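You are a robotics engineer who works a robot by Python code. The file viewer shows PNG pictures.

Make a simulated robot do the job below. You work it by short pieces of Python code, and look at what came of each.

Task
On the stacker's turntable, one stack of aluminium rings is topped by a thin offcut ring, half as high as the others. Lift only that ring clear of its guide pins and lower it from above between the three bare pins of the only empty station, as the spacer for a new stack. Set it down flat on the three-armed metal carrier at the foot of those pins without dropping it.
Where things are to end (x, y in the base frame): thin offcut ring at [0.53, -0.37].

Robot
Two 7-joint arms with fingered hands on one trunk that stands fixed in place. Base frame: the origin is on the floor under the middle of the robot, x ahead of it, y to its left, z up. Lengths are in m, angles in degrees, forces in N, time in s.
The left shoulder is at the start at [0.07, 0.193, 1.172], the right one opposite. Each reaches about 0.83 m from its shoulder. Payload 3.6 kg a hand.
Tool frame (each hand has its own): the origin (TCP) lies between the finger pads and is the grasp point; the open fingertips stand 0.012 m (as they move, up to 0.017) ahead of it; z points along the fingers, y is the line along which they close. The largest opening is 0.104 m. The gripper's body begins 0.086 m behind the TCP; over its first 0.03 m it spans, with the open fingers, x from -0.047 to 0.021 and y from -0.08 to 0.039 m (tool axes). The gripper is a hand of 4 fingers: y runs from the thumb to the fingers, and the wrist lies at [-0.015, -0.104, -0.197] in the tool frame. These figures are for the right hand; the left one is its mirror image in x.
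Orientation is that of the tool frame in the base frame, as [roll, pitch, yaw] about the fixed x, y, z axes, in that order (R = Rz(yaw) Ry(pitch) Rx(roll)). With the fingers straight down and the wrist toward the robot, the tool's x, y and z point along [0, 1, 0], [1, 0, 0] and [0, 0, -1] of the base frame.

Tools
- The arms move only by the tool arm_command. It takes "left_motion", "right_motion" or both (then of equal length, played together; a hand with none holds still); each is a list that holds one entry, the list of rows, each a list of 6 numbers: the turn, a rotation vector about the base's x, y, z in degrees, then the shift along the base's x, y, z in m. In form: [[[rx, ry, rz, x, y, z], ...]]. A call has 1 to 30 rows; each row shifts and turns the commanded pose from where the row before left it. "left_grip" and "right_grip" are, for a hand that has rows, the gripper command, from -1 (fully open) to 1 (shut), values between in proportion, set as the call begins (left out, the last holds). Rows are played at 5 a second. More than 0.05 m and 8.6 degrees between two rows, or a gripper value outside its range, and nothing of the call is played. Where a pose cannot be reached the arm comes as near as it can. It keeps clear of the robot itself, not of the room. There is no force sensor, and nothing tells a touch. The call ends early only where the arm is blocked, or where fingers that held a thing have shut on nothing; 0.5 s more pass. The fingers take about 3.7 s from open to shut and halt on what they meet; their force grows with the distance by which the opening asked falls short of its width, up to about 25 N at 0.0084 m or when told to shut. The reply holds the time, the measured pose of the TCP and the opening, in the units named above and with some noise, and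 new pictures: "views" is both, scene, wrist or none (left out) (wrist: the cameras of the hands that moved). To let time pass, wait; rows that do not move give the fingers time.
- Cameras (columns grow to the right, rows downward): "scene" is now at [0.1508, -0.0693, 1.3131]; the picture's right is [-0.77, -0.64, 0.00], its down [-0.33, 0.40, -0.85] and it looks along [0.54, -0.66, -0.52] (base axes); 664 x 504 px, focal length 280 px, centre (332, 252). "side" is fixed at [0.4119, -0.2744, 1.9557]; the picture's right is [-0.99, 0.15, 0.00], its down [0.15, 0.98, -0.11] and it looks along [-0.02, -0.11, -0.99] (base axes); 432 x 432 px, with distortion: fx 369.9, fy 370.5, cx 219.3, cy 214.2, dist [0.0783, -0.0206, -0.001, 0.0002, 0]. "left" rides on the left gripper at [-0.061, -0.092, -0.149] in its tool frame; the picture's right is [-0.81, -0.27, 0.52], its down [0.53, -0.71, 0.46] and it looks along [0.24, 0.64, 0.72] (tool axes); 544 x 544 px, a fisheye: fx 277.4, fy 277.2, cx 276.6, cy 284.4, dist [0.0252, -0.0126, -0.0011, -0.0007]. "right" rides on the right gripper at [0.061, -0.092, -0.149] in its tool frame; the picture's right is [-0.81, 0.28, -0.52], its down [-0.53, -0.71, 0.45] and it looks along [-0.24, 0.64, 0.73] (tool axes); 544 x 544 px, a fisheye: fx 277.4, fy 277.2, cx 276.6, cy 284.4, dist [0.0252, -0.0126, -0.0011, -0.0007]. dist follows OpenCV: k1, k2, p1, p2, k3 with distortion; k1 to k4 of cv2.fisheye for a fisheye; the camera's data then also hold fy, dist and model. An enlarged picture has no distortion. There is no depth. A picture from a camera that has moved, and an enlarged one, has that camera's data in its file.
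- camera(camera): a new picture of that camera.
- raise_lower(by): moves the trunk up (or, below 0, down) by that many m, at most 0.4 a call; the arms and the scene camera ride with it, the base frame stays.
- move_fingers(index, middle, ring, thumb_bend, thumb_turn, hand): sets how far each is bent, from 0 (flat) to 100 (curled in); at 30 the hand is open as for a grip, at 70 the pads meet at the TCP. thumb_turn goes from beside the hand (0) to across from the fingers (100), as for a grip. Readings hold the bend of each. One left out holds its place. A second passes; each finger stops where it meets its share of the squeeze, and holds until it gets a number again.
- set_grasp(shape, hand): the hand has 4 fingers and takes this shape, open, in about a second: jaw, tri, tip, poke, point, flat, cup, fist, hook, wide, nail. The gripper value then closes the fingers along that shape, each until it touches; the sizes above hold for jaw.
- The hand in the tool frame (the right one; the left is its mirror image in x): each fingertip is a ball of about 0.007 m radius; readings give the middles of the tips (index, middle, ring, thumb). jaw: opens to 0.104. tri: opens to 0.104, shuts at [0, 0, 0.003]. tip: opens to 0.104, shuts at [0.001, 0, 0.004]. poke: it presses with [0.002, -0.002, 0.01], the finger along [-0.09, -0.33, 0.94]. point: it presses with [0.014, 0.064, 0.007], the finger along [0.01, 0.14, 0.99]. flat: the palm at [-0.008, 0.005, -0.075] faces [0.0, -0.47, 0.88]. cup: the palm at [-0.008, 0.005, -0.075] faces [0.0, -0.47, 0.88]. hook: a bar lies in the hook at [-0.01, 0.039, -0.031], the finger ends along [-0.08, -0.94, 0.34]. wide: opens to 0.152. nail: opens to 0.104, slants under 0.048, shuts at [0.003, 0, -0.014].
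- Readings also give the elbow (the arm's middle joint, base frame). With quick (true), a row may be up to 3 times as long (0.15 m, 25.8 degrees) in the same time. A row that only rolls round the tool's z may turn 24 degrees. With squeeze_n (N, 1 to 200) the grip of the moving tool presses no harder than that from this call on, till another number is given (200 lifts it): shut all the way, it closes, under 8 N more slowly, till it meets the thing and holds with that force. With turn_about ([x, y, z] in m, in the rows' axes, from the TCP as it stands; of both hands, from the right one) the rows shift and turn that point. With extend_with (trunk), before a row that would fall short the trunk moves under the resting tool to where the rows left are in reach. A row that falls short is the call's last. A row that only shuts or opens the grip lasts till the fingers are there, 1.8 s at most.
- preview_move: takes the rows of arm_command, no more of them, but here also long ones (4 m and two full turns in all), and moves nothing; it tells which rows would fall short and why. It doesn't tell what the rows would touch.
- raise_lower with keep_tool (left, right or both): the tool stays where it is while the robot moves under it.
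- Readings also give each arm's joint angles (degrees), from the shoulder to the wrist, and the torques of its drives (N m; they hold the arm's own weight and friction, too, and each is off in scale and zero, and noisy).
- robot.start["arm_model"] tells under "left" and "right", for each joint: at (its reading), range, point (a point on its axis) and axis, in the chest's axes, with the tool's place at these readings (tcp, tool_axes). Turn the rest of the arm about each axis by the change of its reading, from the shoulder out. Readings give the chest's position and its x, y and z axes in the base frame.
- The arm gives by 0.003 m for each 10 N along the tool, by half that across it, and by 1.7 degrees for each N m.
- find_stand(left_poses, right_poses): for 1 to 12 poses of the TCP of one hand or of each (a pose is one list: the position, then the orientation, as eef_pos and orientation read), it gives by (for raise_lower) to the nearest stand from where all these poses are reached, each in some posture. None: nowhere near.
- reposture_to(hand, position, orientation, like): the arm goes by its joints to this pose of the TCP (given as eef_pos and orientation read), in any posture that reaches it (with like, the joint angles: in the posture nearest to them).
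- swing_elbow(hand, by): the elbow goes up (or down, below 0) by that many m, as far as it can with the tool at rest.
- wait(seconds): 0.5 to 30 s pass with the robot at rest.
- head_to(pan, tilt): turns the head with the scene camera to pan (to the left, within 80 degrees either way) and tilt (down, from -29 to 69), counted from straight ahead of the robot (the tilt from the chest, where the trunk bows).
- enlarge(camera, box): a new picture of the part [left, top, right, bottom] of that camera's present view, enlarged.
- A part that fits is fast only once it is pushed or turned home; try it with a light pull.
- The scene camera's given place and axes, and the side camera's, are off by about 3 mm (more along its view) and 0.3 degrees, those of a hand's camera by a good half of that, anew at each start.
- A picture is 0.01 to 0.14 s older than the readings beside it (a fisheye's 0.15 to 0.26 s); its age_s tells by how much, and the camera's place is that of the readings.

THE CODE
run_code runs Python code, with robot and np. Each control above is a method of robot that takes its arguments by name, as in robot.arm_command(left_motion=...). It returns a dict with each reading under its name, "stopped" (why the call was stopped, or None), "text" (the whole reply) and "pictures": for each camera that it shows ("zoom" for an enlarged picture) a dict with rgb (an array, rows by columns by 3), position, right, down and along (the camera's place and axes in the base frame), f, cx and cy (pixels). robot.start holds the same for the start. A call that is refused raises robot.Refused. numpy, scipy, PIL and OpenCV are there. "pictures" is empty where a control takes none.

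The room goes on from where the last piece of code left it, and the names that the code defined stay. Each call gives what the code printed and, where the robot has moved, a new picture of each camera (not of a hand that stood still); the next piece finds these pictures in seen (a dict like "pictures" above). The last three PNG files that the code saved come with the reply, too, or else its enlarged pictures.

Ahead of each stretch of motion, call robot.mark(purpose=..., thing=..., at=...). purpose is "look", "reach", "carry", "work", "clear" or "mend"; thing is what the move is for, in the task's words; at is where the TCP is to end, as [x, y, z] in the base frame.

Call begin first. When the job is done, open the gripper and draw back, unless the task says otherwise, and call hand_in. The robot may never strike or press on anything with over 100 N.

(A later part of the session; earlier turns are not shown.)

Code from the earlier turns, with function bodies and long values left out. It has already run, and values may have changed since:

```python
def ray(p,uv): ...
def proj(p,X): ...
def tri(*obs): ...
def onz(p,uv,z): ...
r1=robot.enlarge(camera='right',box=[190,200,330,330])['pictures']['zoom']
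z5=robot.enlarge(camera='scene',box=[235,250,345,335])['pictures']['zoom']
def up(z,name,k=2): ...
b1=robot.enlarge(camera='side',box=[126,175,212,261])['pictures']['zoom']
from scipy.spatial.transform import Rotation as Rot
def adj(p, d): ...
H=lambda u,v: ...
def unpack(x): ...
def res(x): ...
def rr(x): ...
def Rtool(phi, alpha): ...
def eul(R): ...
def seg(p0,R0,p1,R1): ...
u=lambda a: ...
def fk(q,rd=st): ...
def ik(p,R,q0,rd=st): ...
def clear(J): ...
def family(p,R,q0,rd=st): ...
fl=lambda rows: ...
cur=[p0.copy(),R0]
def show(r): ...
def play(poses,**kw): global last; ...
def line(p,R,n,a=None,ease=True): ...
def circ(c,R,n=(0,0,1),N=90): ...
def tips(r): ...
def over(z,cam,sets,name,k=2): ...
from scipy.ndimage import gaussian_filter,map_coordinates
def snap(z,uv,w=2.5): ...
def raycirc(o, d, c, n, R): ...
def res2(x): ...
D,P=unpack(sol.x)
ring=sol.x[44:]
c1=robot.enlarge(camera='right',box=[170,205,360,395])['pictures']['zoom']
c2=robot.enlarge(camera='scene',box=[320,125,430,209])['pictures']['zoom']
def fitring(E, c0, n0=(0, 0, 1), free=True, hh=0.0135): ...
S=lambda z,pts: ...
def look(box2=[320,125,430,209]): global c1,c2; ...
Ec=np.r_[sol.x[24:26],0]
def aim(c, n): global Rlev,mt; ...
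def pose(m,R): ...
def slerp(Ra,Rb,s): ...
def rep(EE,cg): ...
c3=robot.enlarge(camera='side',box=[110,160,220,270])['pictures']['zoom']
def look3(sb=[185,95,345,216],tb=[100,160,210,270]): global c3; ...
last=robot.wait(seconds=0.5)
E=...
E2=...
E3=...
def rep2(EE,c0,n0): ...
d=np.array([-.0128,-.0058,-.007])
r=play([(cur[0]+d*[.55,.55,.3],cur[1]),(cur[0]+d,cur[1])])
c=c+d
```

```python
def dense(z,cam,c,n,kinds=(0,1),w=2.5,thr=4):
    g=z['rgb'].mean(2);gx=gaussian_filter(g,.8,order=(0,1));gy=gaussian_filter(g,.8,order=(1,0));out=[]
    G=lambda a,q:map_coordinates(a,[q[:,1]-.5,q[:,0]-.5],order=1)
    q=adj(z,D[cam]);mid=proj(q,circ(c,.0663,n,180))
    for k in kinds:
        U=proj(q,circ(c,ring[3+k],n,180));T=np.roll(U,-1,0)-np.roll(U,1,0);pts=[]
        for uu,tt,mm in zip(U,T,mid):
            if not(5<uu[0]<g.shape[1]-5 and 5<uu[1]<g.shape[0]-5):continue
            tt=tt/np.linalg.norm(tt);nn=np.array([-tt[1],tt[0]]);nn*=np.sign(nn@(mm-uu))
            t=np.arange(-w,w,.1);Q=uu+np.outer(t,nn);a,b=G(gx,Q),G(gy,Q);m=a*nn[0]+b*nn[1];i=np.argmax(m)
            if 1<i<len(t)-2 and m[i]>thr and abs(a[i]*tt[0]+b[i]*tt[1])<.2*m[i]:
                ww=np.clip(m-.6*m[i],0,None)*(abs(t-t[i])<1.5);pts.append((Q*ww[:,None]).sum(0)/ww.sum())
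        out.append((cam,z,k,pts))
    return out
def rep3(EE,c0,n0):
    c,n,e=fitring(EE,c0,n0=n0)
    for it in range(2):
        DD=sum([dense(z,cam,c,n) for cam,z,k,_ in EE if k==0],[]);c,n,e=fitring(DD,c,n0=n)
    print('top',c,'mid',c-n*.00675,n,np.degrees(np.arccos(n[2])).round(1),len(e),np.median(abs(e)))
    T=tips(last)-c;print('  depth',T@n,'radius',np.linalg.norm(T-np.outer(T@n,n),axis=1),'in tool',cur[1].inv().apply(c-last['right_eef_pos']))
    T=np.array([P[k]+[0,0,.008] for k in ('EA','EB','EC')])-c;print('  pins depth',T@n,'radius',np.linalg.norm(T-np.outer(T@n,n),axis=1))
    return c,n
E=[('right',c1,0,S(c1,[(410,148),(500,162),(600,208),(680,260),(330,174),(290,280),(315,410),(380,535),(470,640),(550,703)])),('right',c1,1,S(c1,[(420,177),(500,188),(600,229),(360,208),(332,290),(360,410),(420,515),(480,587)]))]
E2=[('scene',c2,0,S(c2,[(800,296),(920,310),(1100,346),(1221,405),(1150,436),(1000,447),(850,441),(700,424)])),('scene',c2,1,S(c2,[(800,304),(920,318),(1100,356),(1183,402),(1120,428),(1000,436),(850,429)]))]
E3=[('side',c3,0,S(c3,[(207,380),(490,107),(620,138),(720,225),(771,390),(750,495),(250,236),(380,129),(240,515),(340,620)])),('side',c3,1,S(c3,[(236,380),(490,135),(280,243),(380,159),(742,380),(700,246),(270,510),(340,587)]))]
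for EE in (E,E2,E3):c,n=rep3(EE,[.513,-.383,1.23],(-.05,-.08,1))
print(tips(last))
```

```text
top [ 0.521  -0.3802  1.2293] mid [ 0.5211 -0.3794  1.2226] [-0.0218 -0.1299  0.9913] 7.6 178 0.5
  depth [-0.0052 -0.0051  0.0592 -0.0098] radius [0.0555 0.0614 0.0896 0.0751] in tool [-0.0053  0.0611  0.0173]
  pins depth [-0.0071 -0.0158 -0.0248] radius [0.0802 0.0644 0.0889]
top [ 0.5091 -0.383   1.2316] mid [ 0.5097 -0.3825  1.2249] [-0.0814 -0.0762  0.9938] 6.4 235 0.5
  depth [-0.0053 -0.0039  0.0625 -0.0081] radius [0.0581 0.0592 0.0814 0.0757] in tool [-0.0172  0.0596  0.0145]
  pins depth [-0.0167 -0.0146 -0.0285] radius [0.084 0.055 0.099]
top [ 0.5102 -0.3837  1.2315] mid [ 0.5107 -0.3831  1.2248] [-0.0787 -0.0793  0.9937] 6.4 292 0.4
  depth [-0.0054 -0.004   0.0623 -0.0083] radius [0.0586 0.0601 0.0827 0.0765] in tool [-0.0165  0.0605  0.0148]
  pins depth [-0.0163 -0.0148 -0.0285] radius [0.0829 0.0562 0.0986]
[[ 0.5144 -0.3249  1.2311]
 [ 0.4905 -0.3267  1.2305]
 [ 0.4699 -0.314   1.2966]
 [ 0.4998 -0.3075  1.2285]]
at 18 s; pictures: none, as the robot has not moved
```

```python
Rb=cur[1]
def hp(dirn,z,dyaw=0,roll=0,rad=.0635,pitch=0):
    R=Rot.from_euler('z',dyaw,degrees=True)*Rb
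    R=Rot.from_rotvec(np.radians(roll)*u(111))*Rot.from_rotvec(np.radians(pitch)*u(201))*R   # roll>0: +x side low; pitch>0: far side up
    return (Ec+rad*u(dirn)+[-.0003,.001,z],R)
print(Rot.from_rotvec(np.radians(10)*u(111)).apply(u(21)),Rot.from_rotvec(np.radians(10)*u(201)).apply(u(-69)))
ps=[hp(116,1.245,4,0,.0645),hp(101,1.248,9,0,.0655),hp(92,1.246,12,0,.066)]
nxt=[hp(95,1.23,10,-8),hp(103,1.215,6,-14),hp(122,1.213,0,-14),hp(112,1.18,0,0)]
pv=robot.preview_move(right_motion=fl([seg(*a,*b) for a,b in zip([tuple(cur)]+(ps+nxt)[:-1],ps+nxt)]))['text'];print(pv)
assert pv.startswith('every')
robot.mark(purpose='mend',thing='thin offcut ring',at=[float(v) for v in ps[-1][0]])
r=play(ps);show(r);print(cur[0])
c=np.r_[Ec[:2],1.24];n=np.array([0,-.1,.995])
look3([170,90,330,211],[90,160,200,270])
```

```text
[ 0.9194  0.3529 -0.1736] [ 0.3529 -0.9194  0.1736]
every row is in reach
right fingertips at the last pose, as now bent (base frame): [[0.524, -0.321, 1.177], [0.5, -0.323, 1.177], [0.481, -0.309, 1.244], [0.509, -0.303, 1.174]]
stopped None
t 18.8
right_eef_pos [0.5331, -0.3076, 1.2446]
right_orientation [168.0, -0.5, 34.7]
right_finger_gap 0.0028
right_bend [68.0, 71.0, 100.0, 67.0, 100.0]
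right_fingertips [[0.0084, 0.0085, 0.0033], [-0.0095, 0.0048, 0.0036], [-0.0252, -0.004, -0.0657], [0.0017, -0.0126, 0.0032]]
right_joint angles [167.3, 44.9, -112.2, 96.8, -105.1, 106.9, -88.8]
right_joint torques [12.28, -4.08, 6.41, -2.64, -1.01, -0.08, 0.1]
right_elbow [0.2341, -0.3945, 1.3469]
chest position [0.0514, 0.0001, 1.1805]
[ 0.5328 -0.3079  1.246 ]
[0.205, 0.036, 0.051]
at 19 s; pictures: scene, right, side, c1.png, c2.png, c3.png
```

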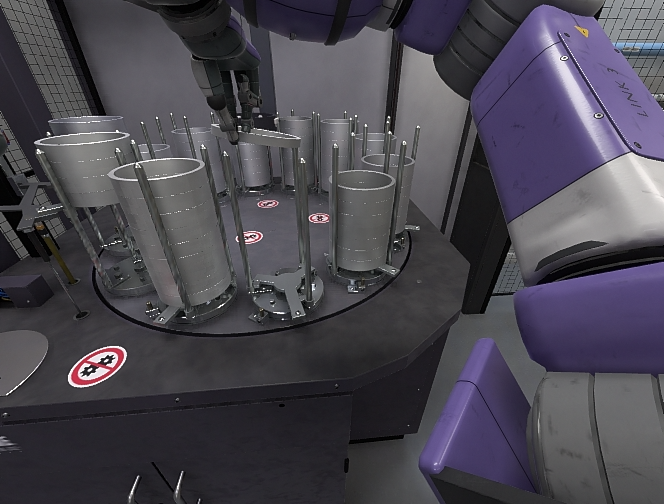

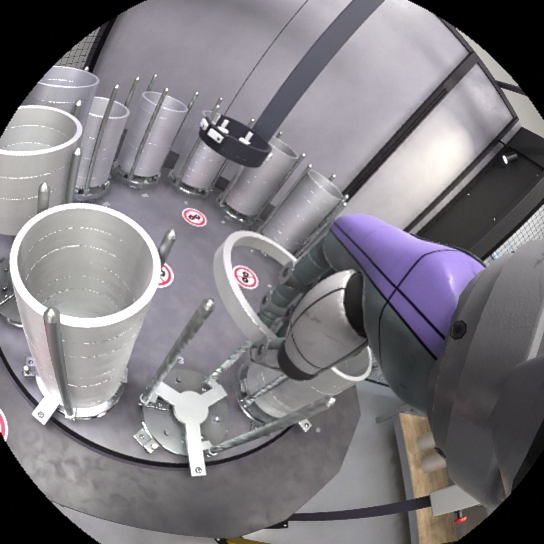

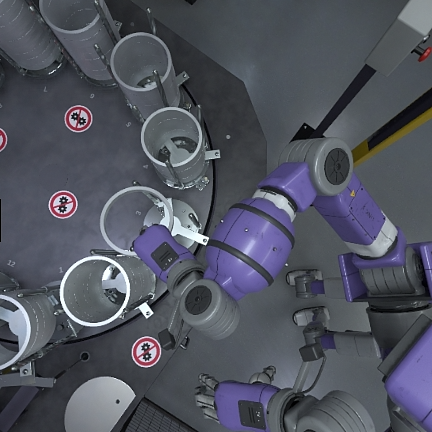

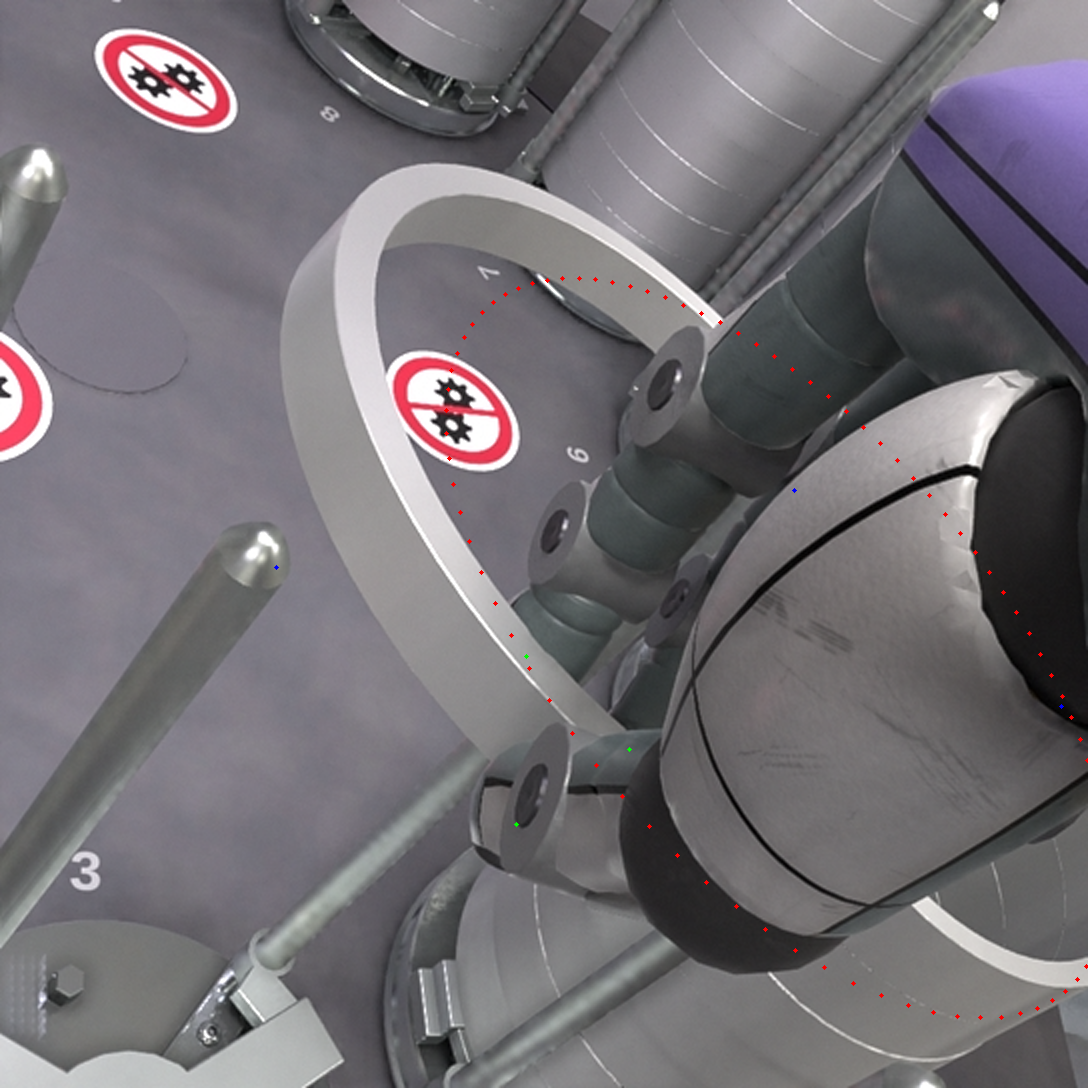

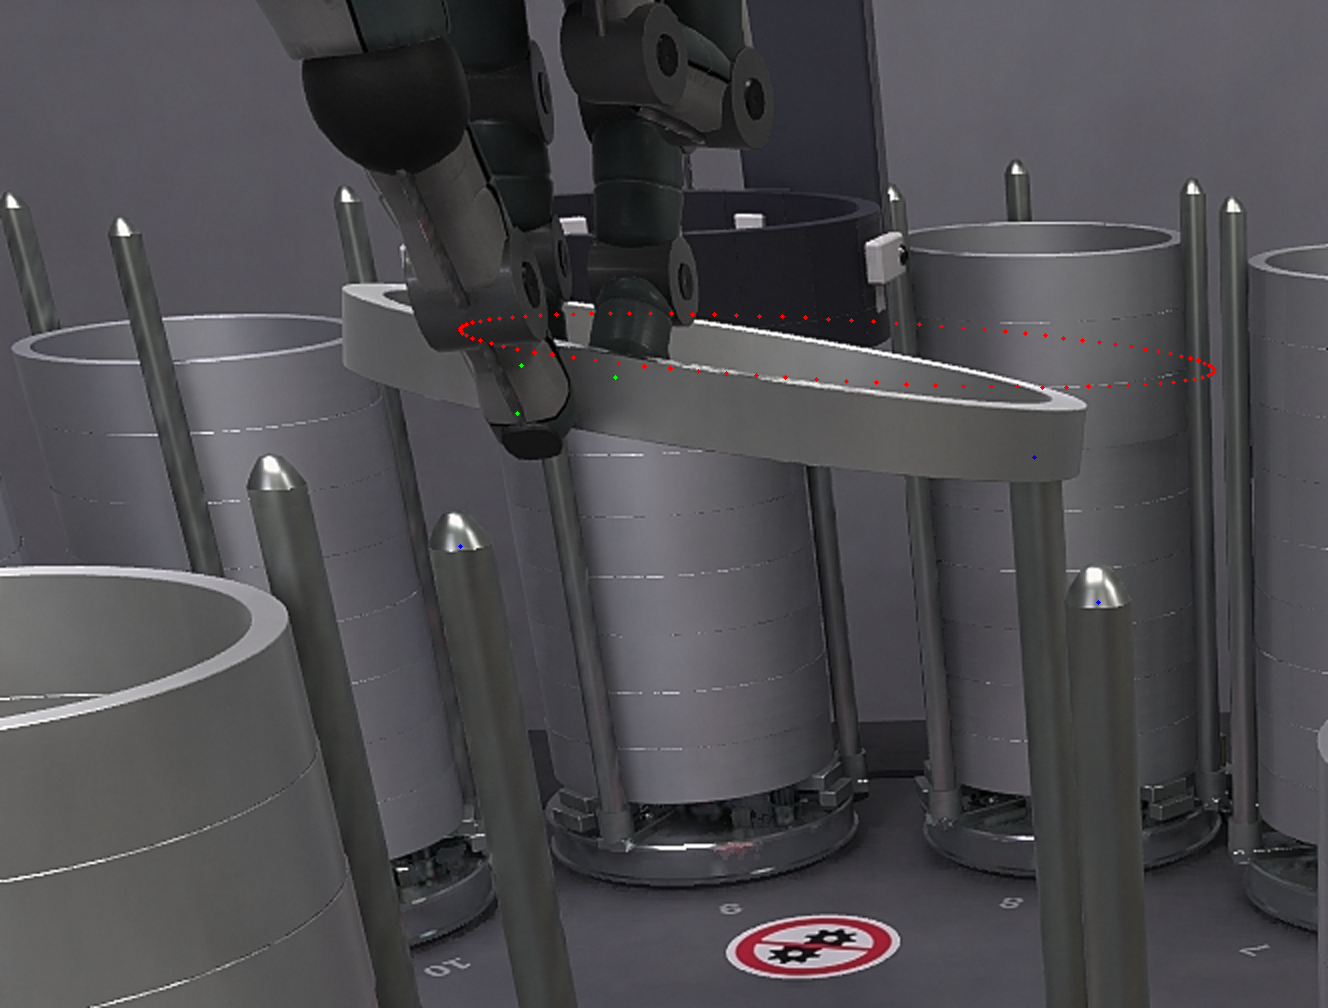

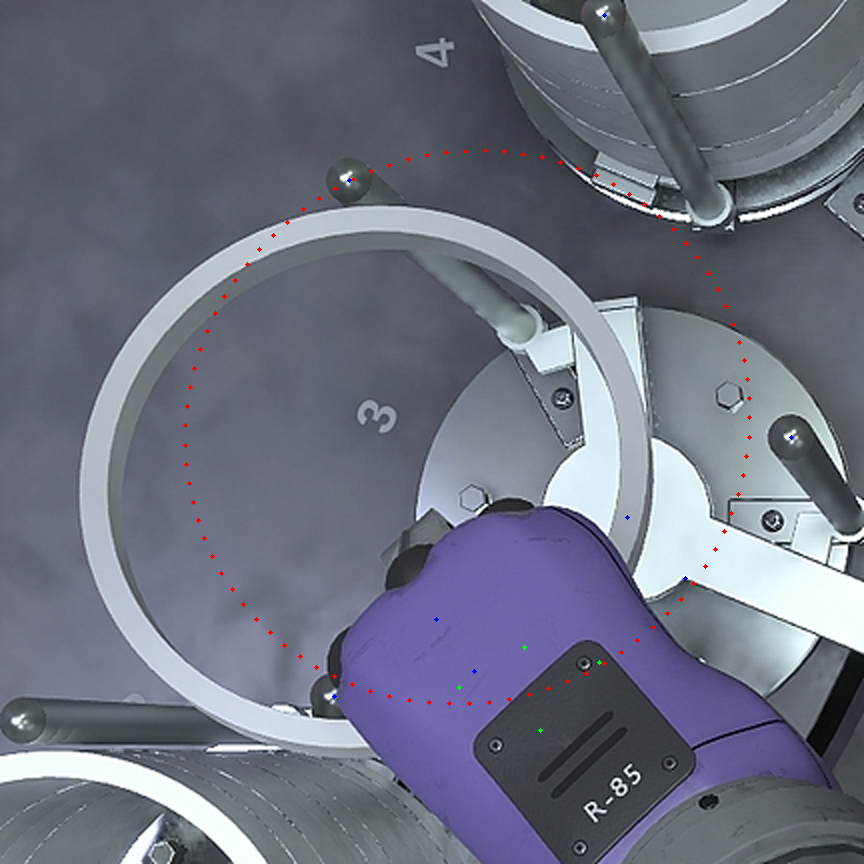

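```python
E=[('right',c1,0,S(c1,[(440,163),(520,179),(600,223),(680,285),(370,186),(335,290),(355,400),(410,525),(480,625),(540,695)])),('right',c1,1,S(c1,[(460,194),(530,206),(600,244),(400,219),(375,300),(385,370),(450,510),(490,567)]))]
E2=[('scene',c2,0,S(c2,[(370,284),(760,325),(900,350),(1000,374),(1086,407),(1020,411),(900,401),(750,379),(620,356)])),('scene',c2,1,S(c2,[(760,329),(900,355),(1000,381),(1020,403),(900,395)]))]
E3=[('side',c3,0,S(c3,[(79,480),(370,205),(500,234),(590,306),(649,470),(120,346),(220,249),(110,615),(180,696)])),('side',c3,1,S(c3,[(107,480),(370,232),(150,351),(240,267),(620,470),(560,313),(140,608),(200,680)]))]
for EE in (E,E2,E3):c,n=rep3(EE,[.56,-.365,1.236],(0,-.18,1))
print(tips(last))
# ring states seen so far, in the tool frame
Rm=Rot.from_euler('xyz',last['right_orientation'],degrees=True);R23=Rot.from_euler('xyz',[168,-.9,23.1],degrees=True)
states={'now':(Rm.inv().apply(c-last['right_eef_pos']),Rm.inv().apply(n))}
for k,pp,cc,nn in (('+29',[.5138,-.3143,1.2401],[.5603,-.3564,1.2249],[.1944,-.2362,.9521]),('+10',[.5138,-.3143,1.2401],[.5491,-.3696,1.2327],[.0934,-.1493,.9844]),('-5',[.501,-.3199,1.2336],[.522,-.3815,1.229],[-.0218,-.1299,.9913]),('-17',[.501,-.3199,1.2336],[.5102,-.3837,1.2315],[-.0787,-.0793,.9937]),('-28',[.5137,-.3143,1.2402],[.5168,-.3773,1.2402],[-.2324,-.06,.9708])):
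    states[k]=(R23.inv().apply(np.array(cc)-pp),R23.inv().apply(nn))
def table(poses):
    for p,R in poses:
        print(p)
        for k,(ct,nt) in states.items():
            cc=p+[.0003,-.0005,0]+R.apply(ct);nn=R.apply(nt);m=cc-nn*.00675
            # height of the ring's lower edge over the pin tips, were it centred
            hs=[1000*(m[2]-.0068-(nn[:2]@(.07*u(a)[:2]))/nn[2]-1.2145) for a in (-69,171,51)]
            print('   ',k,'off x %.0f y %.0f'%(1000*(m-Ec)@u(21),1000*(m-Ec)@u(-69)),'A %.0f B %.0f C %.0f'%tuple(hs))
table([tuple(cur),hp(97,1.228,10,-5,.065),hp(108,1.222,6,-7,.064),hp(120,1.22,3,-7)])
```

```text
top [ 0.5583 -0.3639  1.2421] mid [ 0.5586 -0.3627  1.2355] [-0.0428 -0.1822  0.9823] 10.8 167 0.4
  depth [-0.0081 -0.0073  0.0567 -0.0141] radius [0.0547 0.0547 0.0861 0.0722] in tool [-0.0117  0.0587  0.0149]
  pins depth [-0.0124 -0.0233 -0.0374] radius [0.087  0.1006 0.0498]
top [ 0.5625 -0.3676  1.2383] mid [ 0.5629 -0.3663  1.2317] [-0.0486 -0.1908  0.9804] 11.4 241 0.5
  depth [-0.0053 -0.0043  0.0597 -0.0112] radius [0.0599 0.0606 0.0922 0.0778] in tool [-0.0104  0.0633  0.0198]
  pins depth [-0.0084 -0.0194 -0.0347] radius [0.0827 0.1048 0.0515]
top [ 0.5619 -0.3671  1.2395] mid [ 0.5622 -0.3657  1.2329] [-0.0464 -0.1965  0.9794] 11.7 269 0.3
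  depth [-0.0068 -0.0058  0.058  -0.0128] radius [0.059  0.0596 0.0917 0.0768] in tool [-0.0106  0.0628  0.0184]
  pins depth [-0.0091 -0.0208 -0.0361] radius [0.0835 0.1042 0.0509]
[[ 0.5451 -0.3102  1.2432]
 [ 0.5284 -0.3175  1.242 ]
 [ 0.5019 -0.3078  1.3078]
 [ 0.5279 -0.297   1.2389]]
[ 0.5328 -0.3079  1.246 ]
    now off x 28 y 2 A 1 B 12 C 26
    +29 off x 60 y -16 A -16 B 23 C 3
    +10 off x 47 y -4 A -1 B 21 C 12
    -5 off x 33 y 0 A 5 B 15 C 20
    -17 off x 21 y 1 A 11 B 13 C 23
    -28 off x 16 y -0 A 17 B 4 C 34
[ 0.5272 -0.3093  1.228 ]
    now off x 21 y 1 A -16 B -12 C 14
    +29 off x 54 y -15 A -31 B 2 C -6
    +10 off x 41 y -4 A -17 B -1 C 2
    -5 off x 26 y 0 A -12 B -7 C 9
    -17 off x 14 y 0 A -7 B -11 C 11
    -28 off x 9 y -1 A -1 B -20 C 21
[ 0.5153 -0.313   1.222 ]
    now off x 5 y 1 A -22 B -21 C 11
    +29 off x 39 y -14 A -37 B -6 C -8
    +10 off x 24 y -3 A -23 B -9 C -1
    -5 off x 9 y -0 A -18 B -16 C 5
    -17 off x -2 y -1 A -13 B -20 C 6
    -28 off x -7 y -3 A -7 B -30 C 16
[ 0.5033 -0.3188  1.22  ]
    now off x -12 y 2 A -24 B -24 C 8
    +29 off x 23 y -11 A -40 B -9 C -9
    +10 off x 8 y -1 A -25 B -12 C -3
    -5 off x -7 y 1 A -21 B -19 C 3
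    -17 off x -19 y -0 A -15 B -23 C 4
    -28 off x -24 y -2 A -8 B -33 C 13
at 19 s; pictures: none, as the robot has not moved
```

```python
ps=[hp(95,1.234,11,-4,.0658),hp(100,1.224,9,-7,.065),hp(108,1.222,6,-7,.0645),hp(116,1.219,3,-7,.0642),hp(118,1.209,2,-4,.064),hp(116,1.200,1,-1,.064)]
pv=robot.preview_move(right_motion=fl([seg(*a,*b) for a,b in zip([tuple(cur)]+ps[:-1],ps)]))['text'];print(pv)
assert pv.startswith('every')
robot.mark(purpose='carry',thing='thin offcut ring',at=[float(v) for v in ps[-1][0]])
r=play(ps);show(r);print(cur[0],eul(cur[1]))
c=cur[0]+cur[1].apply(states['now'][0]);c[:2]=Ec[:2];n=cur[1].apply(states['now'][1])
look3([195,110,345,224],[105,165,215,275])
```

```text
every row is in reach
right fingertips at the last pose, as now bent (base frame): [[0.519, -0.321, 1.198], [0.5, -0.326, 1.197], [0.475, -0.312, 1.263], [0.505, -0.306, 1.195]]
stopped None
t 20.3
right_eef_pos [0.5078, -0.3168, 1.1998]
right_orientation [168.0, -1.6, 23.8]
right_finger_gap 0.0028
right_bend [69.0, 70.0, 100.0, 67.0, 100.0]
right_fingertips [[0.0083, 0.007, 0.0039], [-0.0098, 0.0054, 0.0041], [-0.0252, -0.004, -0.0657], [-0.0007, -0.0123, 0.0032]]
right_joint angles [162.5, 48.1, -110.7, 104.9, -106.3, 114.9, -73.6]
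right_joint torques [11.98, -4.48, 6.56, -2.85, -0.8, 0.24, 0.02]
right_elbow [0.2398, -0.4044, 1.3212]
chest position [0.0518, 0.0003, 1.1799]
[ 0.507  -0.3163  1.2   ] [167.9503  -1.6596  24.0241]
[0.192, 0.023, 0.038]
at 20 s; pictures: scene, right, side, c1.png, c2.png, c3.png
```

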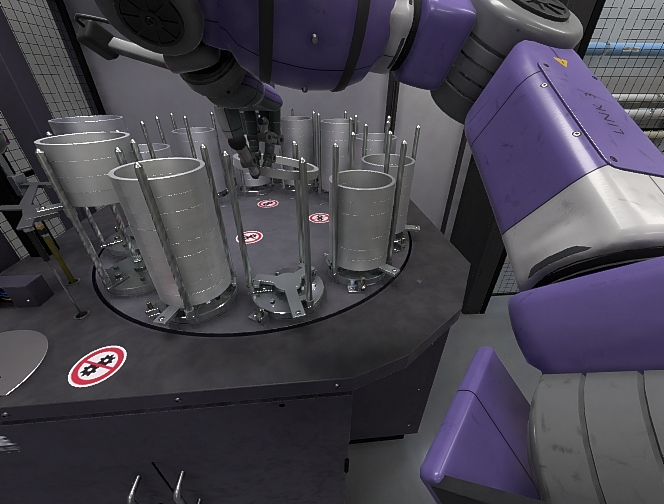

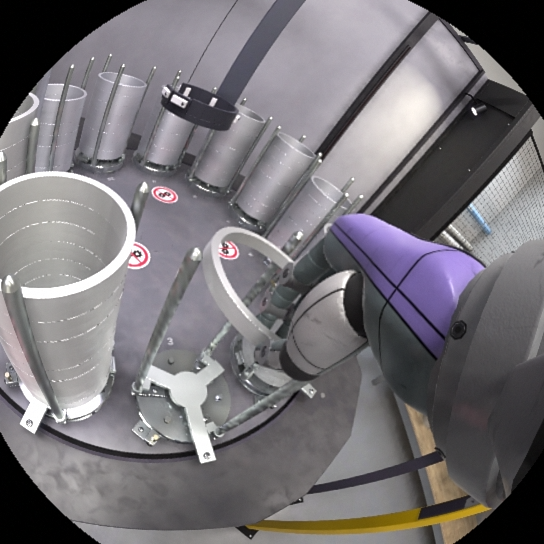

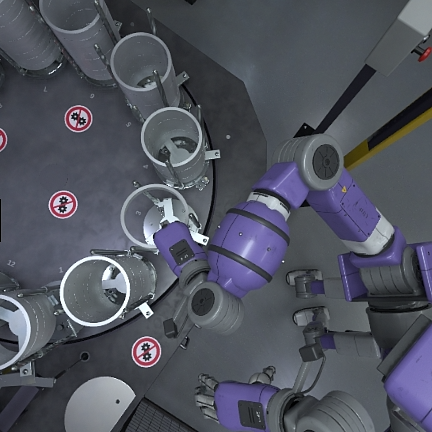

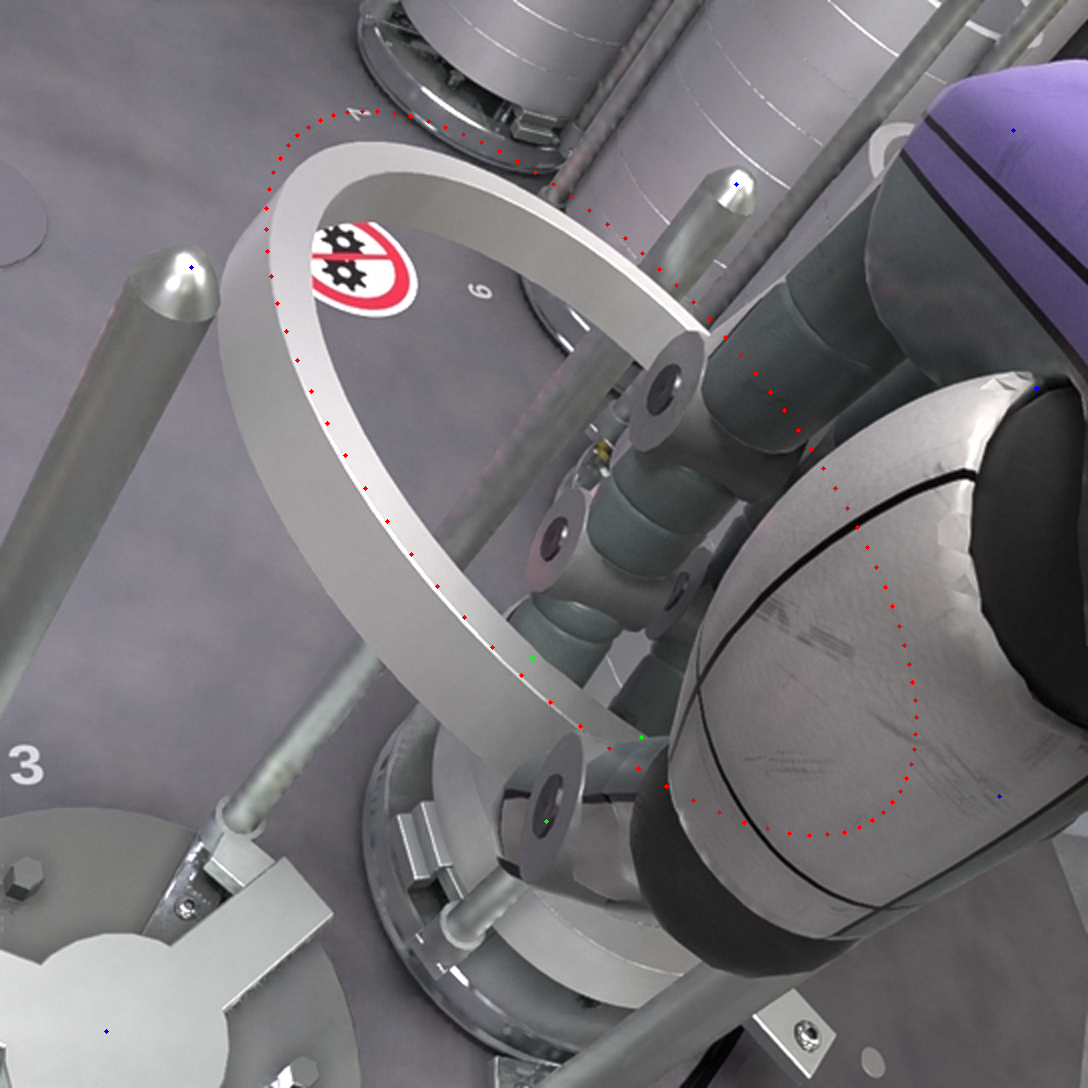

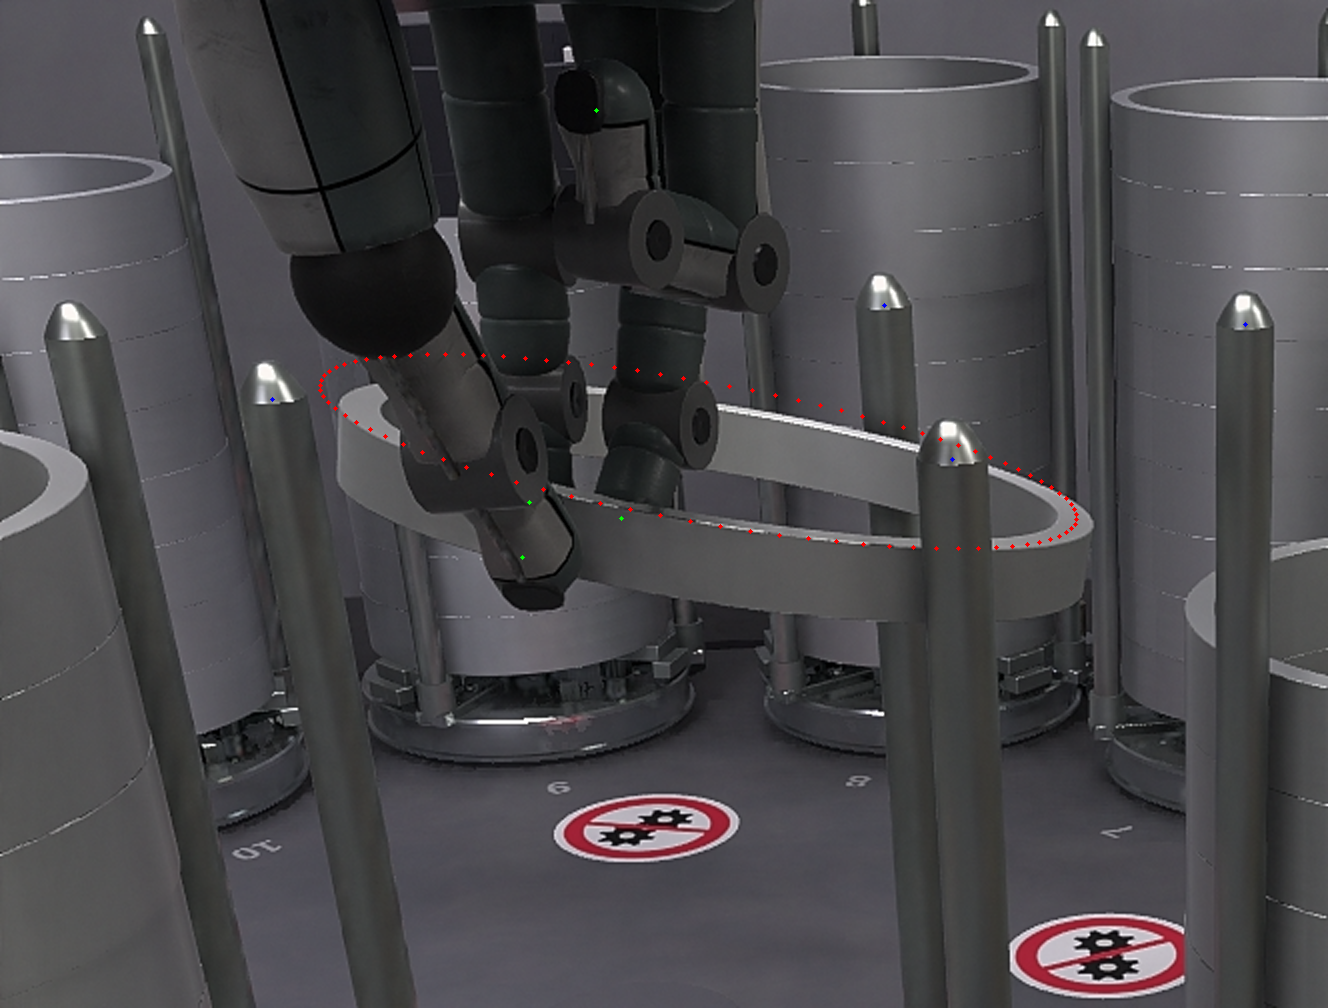

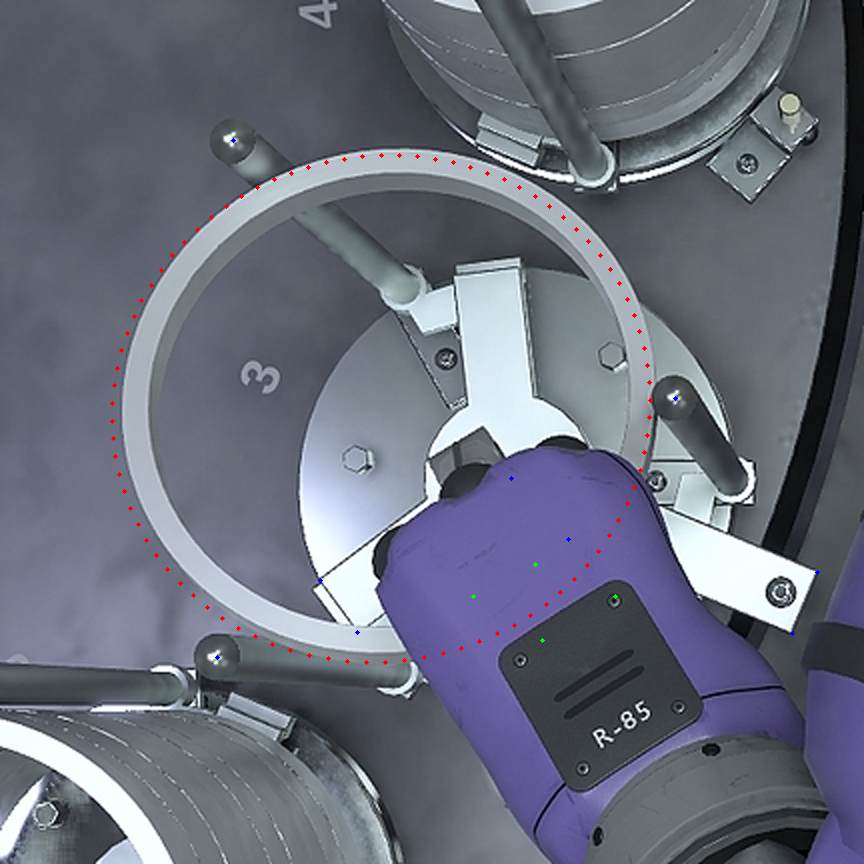

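```python
E2=[('scene',c2,0,S(c2,[(760,411),(850,427),(1020,474),(1093,522),(1040,546),(880,548),(760,532),(650,512),(341,402)])),('scene',c2,1,S(c2,[(760,419),(850,435),(1020,485),(1055,518),(880,538),(760,523)]))]
E3=[('side',c3,0,S(c3,[(121,410),(395,148),(520,177),(610,255),(160,277),(270,179),(150,530),(230,613)])),('side',c3,1,S(c3,[(148,410),(395,173),(190,280),(280,203),(630,400),(580,258),(180,529),(240,588)]))]
for EE in (E2,E3):c,n=rep3(EE,c,n)
print('brass',tri((adj(b1,D['side']),H(567,818)),(adj(z5,D['scene']),(162,346)),(adj(r1,D['right']),(92,280))))
print('bolt',tri((adj(b1,D['side']),H(521,702)),(adj(z5,D['scene']),(227,295)),(adj(r1,D['right']),(144,305))))
J=fk(last['right_joint angles'],last)[2];print(J,proj(adj(seen['side'],D['side']),J))
pb=hp(112,.952,4,0,.0655);print(pb[0],pb[0]+pb[1].apply(last['right_fingertips']))
for f in family(*pb,[150,45,-128,105,-110,100,-55],last)[:7]:print(f,fk(f[1],last)[2][4:6].round(3).tolist())
```

```text
top [ 0.5336 -0.3772  1.192 ] mid [ 0.534  -0.3759  1.1854] [-0.0662 -0.1993  0.9777] 12.1 210 0.4
  depth [-0.0048 -0.0035  0.0597 -0.01  ] radius [0.0588 0.0603 0.095  0.0764] in tool [-0.0013  0.0626  0.0213]
  pins depth [0.0338 0.0239 0.0059] radius [0.0716 0.0757 0.0833]
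top [ 0.5336 -0.3769  1.1925] mid [ 0.534  -0.3755  1.1859] [-0.0682 -0.2002  0.9774] 12.2 277 0.3
  depth [-0.0052 -0.0039  0.0593 -0.0104] radius [0.0584 0.0599 0.0946 0.076 ] in tool [-0.0011  0.0624  0.0207]
  pins depth [0.0333 0.0235 0.0053] radius [0.072  0.0755 0.083 ]
brass (array([ 0.5138, -0.2871,  0.9388]), [0.0006, 0.0007, 0.0011])
bolt (array([ 0.5223, -0.3198,  0.9337]), [0.001, 0.0007, 0.0015])
[[ 0.0695 -0.1243  1.1706]
 [ 0.0695 -0.1923  1.1706]
 [ 0.114  -0.262   1.2145]
 [ 0.2394 -0.4064  1.3238]
 [ 0.3134 -0.3494  1.3488]
 [ 0.4303 -0.1937  1.3701]
 [ 0.4481 -0.2312  1.3341]] [[397.9728 304.146 ]
 [390.7195 270.5581]
 [370.8116 239.2666]
 [307.6299 164.6036]
 [272.8068 201.2243]
 [216.8219 309.6136]
 [202.9373 284.9218]]
[ 0.5105 -0.3131  0.952 ] [[ 0.5214 -0.3161  0.9497]
 [ 0.5046 -0.323   0.949 ]
 [ 0.4795 -0.3092  1.0151]
 [ 0.5048 -0.3033  0.9463]]
(2, [153.0, 40.0, -145.0, 117.0, -117.0, 85.0, -41.0], [0.29, -0.38, 1.29], np.float64(0.106)) [[0.351, -0.328, 1.244], [0.43, -0.194, 1.125]]
(12, [146.0, 46.0, -135.0, 117.0, -121.0, 92.0, -45.0], [0.28, -0.4, 1.26], np.float64(0.102)) [[0.348, -0.344, 1.22], [0.43, -0.195, 1.124]]
(17, [138.0, 50.0, -125.0, 117.0, -125.0, 98.0, -49.0], [0.28, -0.42, 1.23], np.float64(0.1)) [[0.346, -0.354, 1.196], [0.43, -0.194, 1.12]]
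(12, [131.0, 53.0, -115.0, 117.0, -129.0, 103.0, -53.0], [0.28, -0.42, 1.21], np.float64(0.1)) [[0.343, -0.361, 1.18], [0.43, -0.195, 1.125]]
(8, [123.0, 54.0, -105.0, 117.0, -133.0, 107.0, -57.0], [0.27, -0.43, 1.18], np.float64(0.1)) [[0.343, -0.361, 1.163], [0.43, -0.19, 1.125]]
(4, [114.0, 55.0, -95.0, 117.0, -137.0, 111.0, -60.0], [0.27, -0.43, 1.16], np.float64(0.101)) [[0.339, -0.364, 1.141], [0.43, -0.191, 1.12]]
(1, [106.0, 55.0, -85.0, 117.0, -141.0, 114.0, -65.0], [0.27, -0.43, 1.13], np.float64(0.102)) [[0.337, -0.364, 1.125], [0.43, -0.191, 1.121]]
at 20 s; pictures: none, as the robot has not moved
```

```python
ps=[hp(115,1.193,2,-.5,.0641),hp(113,1.175,3,0,.0642),hp(112,1.150,4,.5,.0642),hp(112,1.123,4,1,.0642),hp(112,1.096,4,1,.0642),hp(112,1.072,4,1,.0642),hp(112,1.06,4,1,.0642)]
pv=robot.preview_move(right_motion=fl([seg(*a,*b) for a,b in zip([tuple(cur)]+ps,ps+[pb])]))['text'];print(pv)
assert pv.startswith('every')
robot.mark(purpose='carry',thing='thin offcut ring',at=[float(v) for v in pb[0]])
pa=cur[0].copy()
r=play(ps);show(r);print(cur[0],eul(cur[1]))
c=c+[0,0,cur[0][2]-pa[2]]
look3([205,170,355,284],[115,165,225,275])
```

```text
every row is in reach
right fingertips at the last pose, as now bent (base frame): [[0.521, -0.317, 0.95], [0.505, -0.324, 0.949], [0.48, -0.31, 1.016], [0.505, -0.304, 0.947]]
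stopped None
t 22.1
right_eef_pos [0.5104, -0.3143, 1.0584]
right_orientation [168.4, 0.3, 26.7]
right_finger_gap 0.0027
right_bend [69.0, 70.0, 100.0, 67.0, 100.0]
right_fingertips [[0.0083, 0.007, 0.0039], [-0.0098, 0.0054, 0.0041], [-0.0252, -0.004, -0.0657], [-0.0007, -0.0123, 0.0032]]
right_joint angles [148.8, 51.6, -117.2, 115.6, -115.5, 106.1, -61.3]
right_joint torques [12.51, -2.93, 6.93, -1.54, -0.87, 0.21, 0.07]
right_elbow [0.2587, -0.4196, 1.2727]
chest position [0.052, -0.0, 1.1816]
[ 0.511  -0.3143  1.06  ] [168.108    0.3335  27.0228]
[0.2, 0.031, 0.046]
at 22 s; pictures: scene, right, side, c1.png, c2.png, c3.png
```

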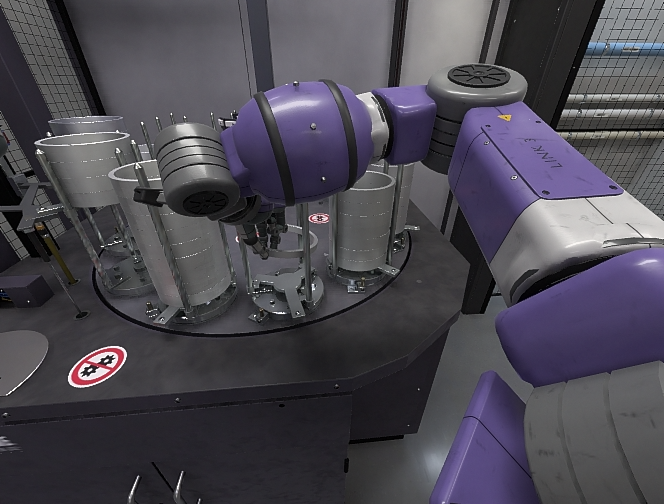

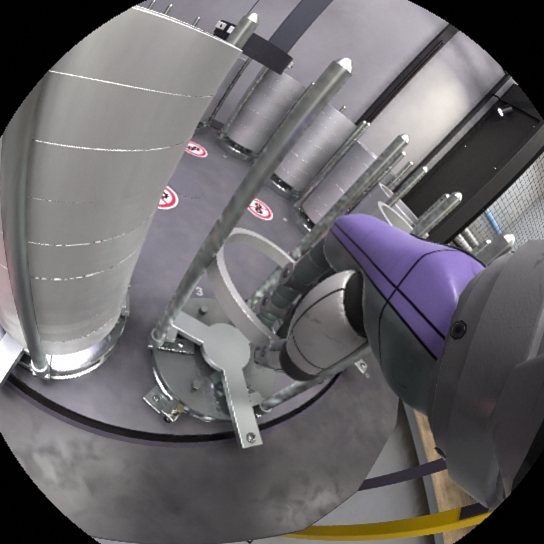

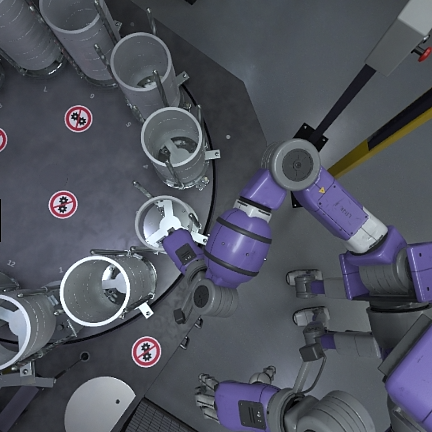

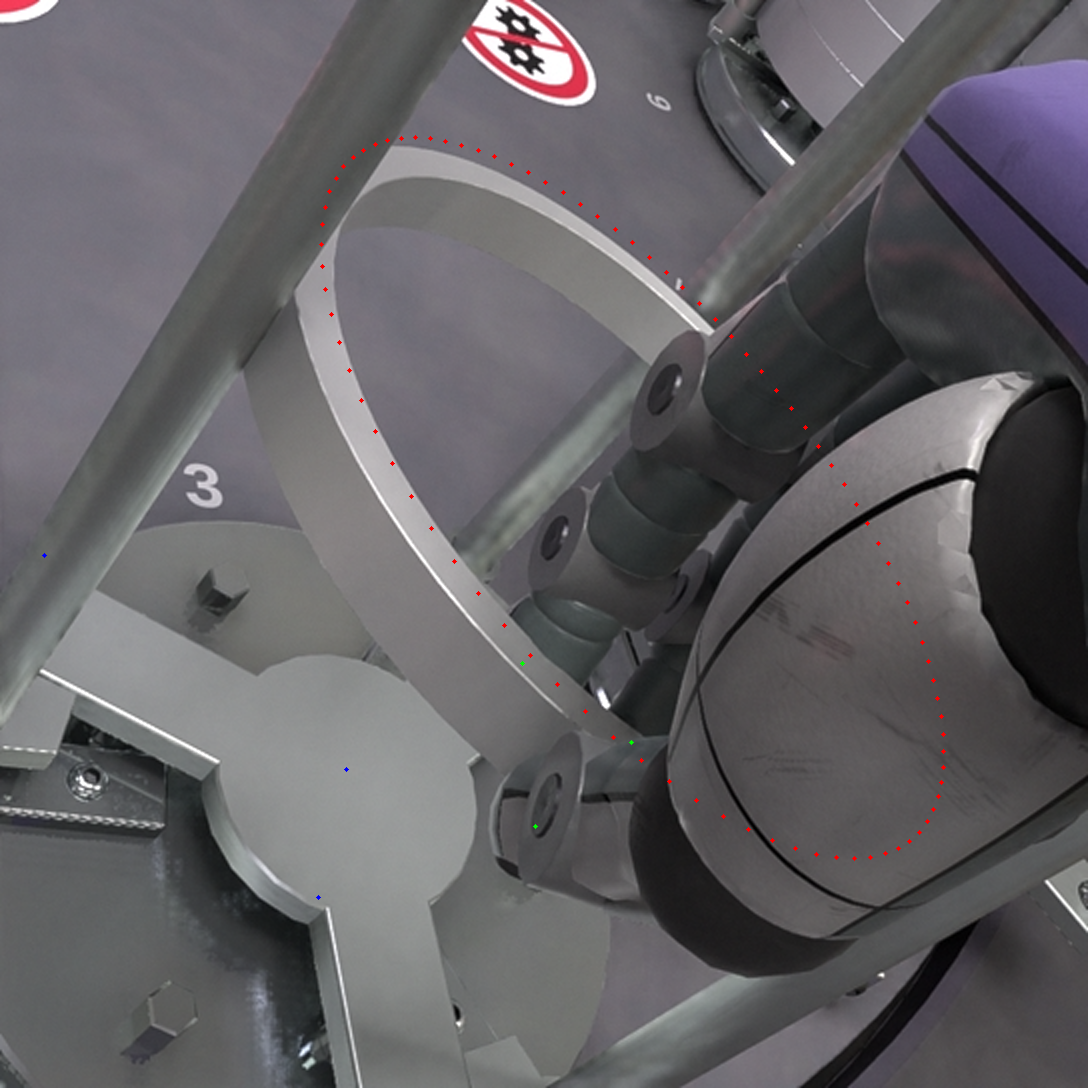

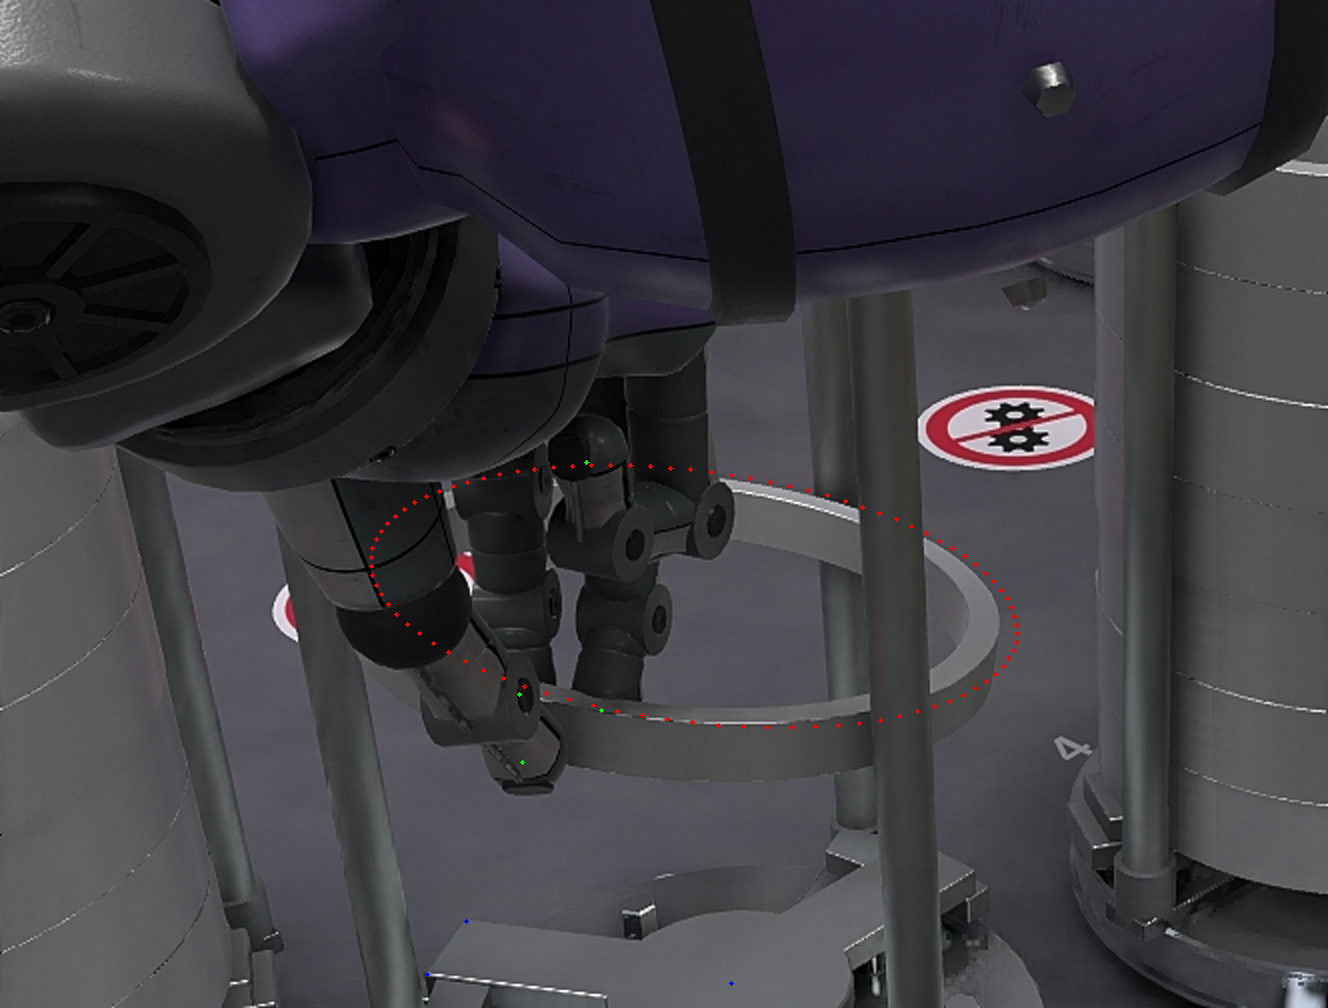

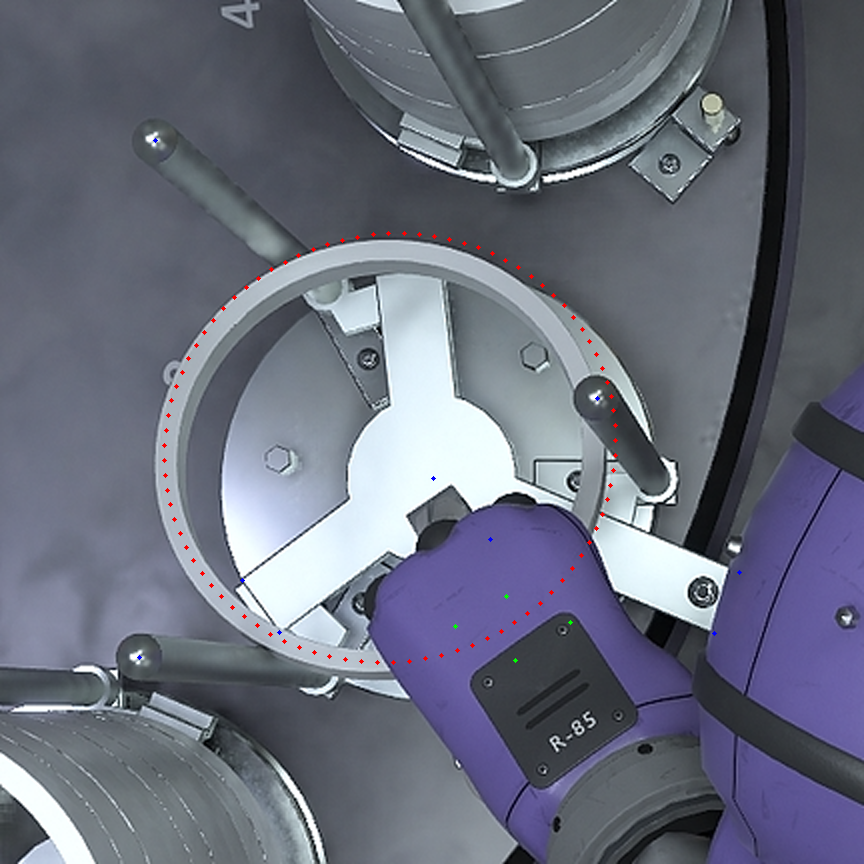

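```python
E3=[('side',c3,0,S(c3,[(155,460),(380,238),(480,259),(200,335),(280,265),(180,565),(240,634)])),('side',c3,1,S(c3,[(380,260),(480,284),(290,283),(177,460)]))]
c,n=rep3(E3,c+[.003,.002,0],n)
off=(c-n*.00675-Ec)@u(-68);print('radial',off)
assert abs(off)<.002
ps=[hp(112,1.049,4,1,.0642),hp(112,1.027,4,1,.0642),hp(112,1.005,4,1.5,.0642),hp(112,.990,4,2,.0642),hp(112,.982,4,2.5,.0642),hp(112,.975,4,3,.0645),hp(112,.968,4,3,.0648),hp(112,.962,4,3,.0651),hp(112,.958,4,3,.0653)]
robot.mark(purpose='carry',thing='thin offcut ring',at=[float(v) for v in pb[0]])
r=play(ps);show(r);print(cur[0],eul(cur[1]))
c=np.r_[Ec[:2],.9563];n=np.array([0,0,1.])
look3([230,235,340,319],[125,175,225,275])
```

```text
top [ 0.5372 -0.3748  1.0522] mid [ 0.5374 -0.3735  1.0456] [-0.0373 -0.1832  0.9824] 10.8 253 0.4
  depth [-0.0063 -0.0048  0.0589 -0.0111] radius [0.0593 0.0602 0.0938 0.0767] in tool [-0.0036  0.0633  0.0197]
  pins depth [0.1715 0.1599 0.1464] radius [0.0526 0.0835 0.1032]
radial -0.00041924852850690577
stopped None
t 24.3
right_eef_pos [0.5108, -0.3149, 0.9575]
right_orientation [168.3, 2.2, 27.0]
right_finger_gap 0.0033
right_bend [70.0, 71.0, 100.0, 67.0, 100.0]
right_fingertips [[0.0101, 0.0068, 0.003], [-0.0104, 0.0054, 0.003], [-0.0252, -0.004, -0.0657], [-0.0002, -0.0117, 0.0033]]
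right_joint angles [137.6, 49.3, -123.1, 115.1, -123.5, 100.0, -52.7]
right_joint torques [13.2, -2.55, 6.73, -0.91, -0.84, 0.32, 0.08]
right_elbow [0.2865, -0.4107, 1.2331]
chest position [0.052, -0.0, 1.1818]
[ 0.5106 -0.3133  0.958 ] [168.318    2.3225  27.0276]
[0.177, 0.041, 0.056]
at 24 s; pictures: scene, right, side, c1.png, c2.png, c3.png
```

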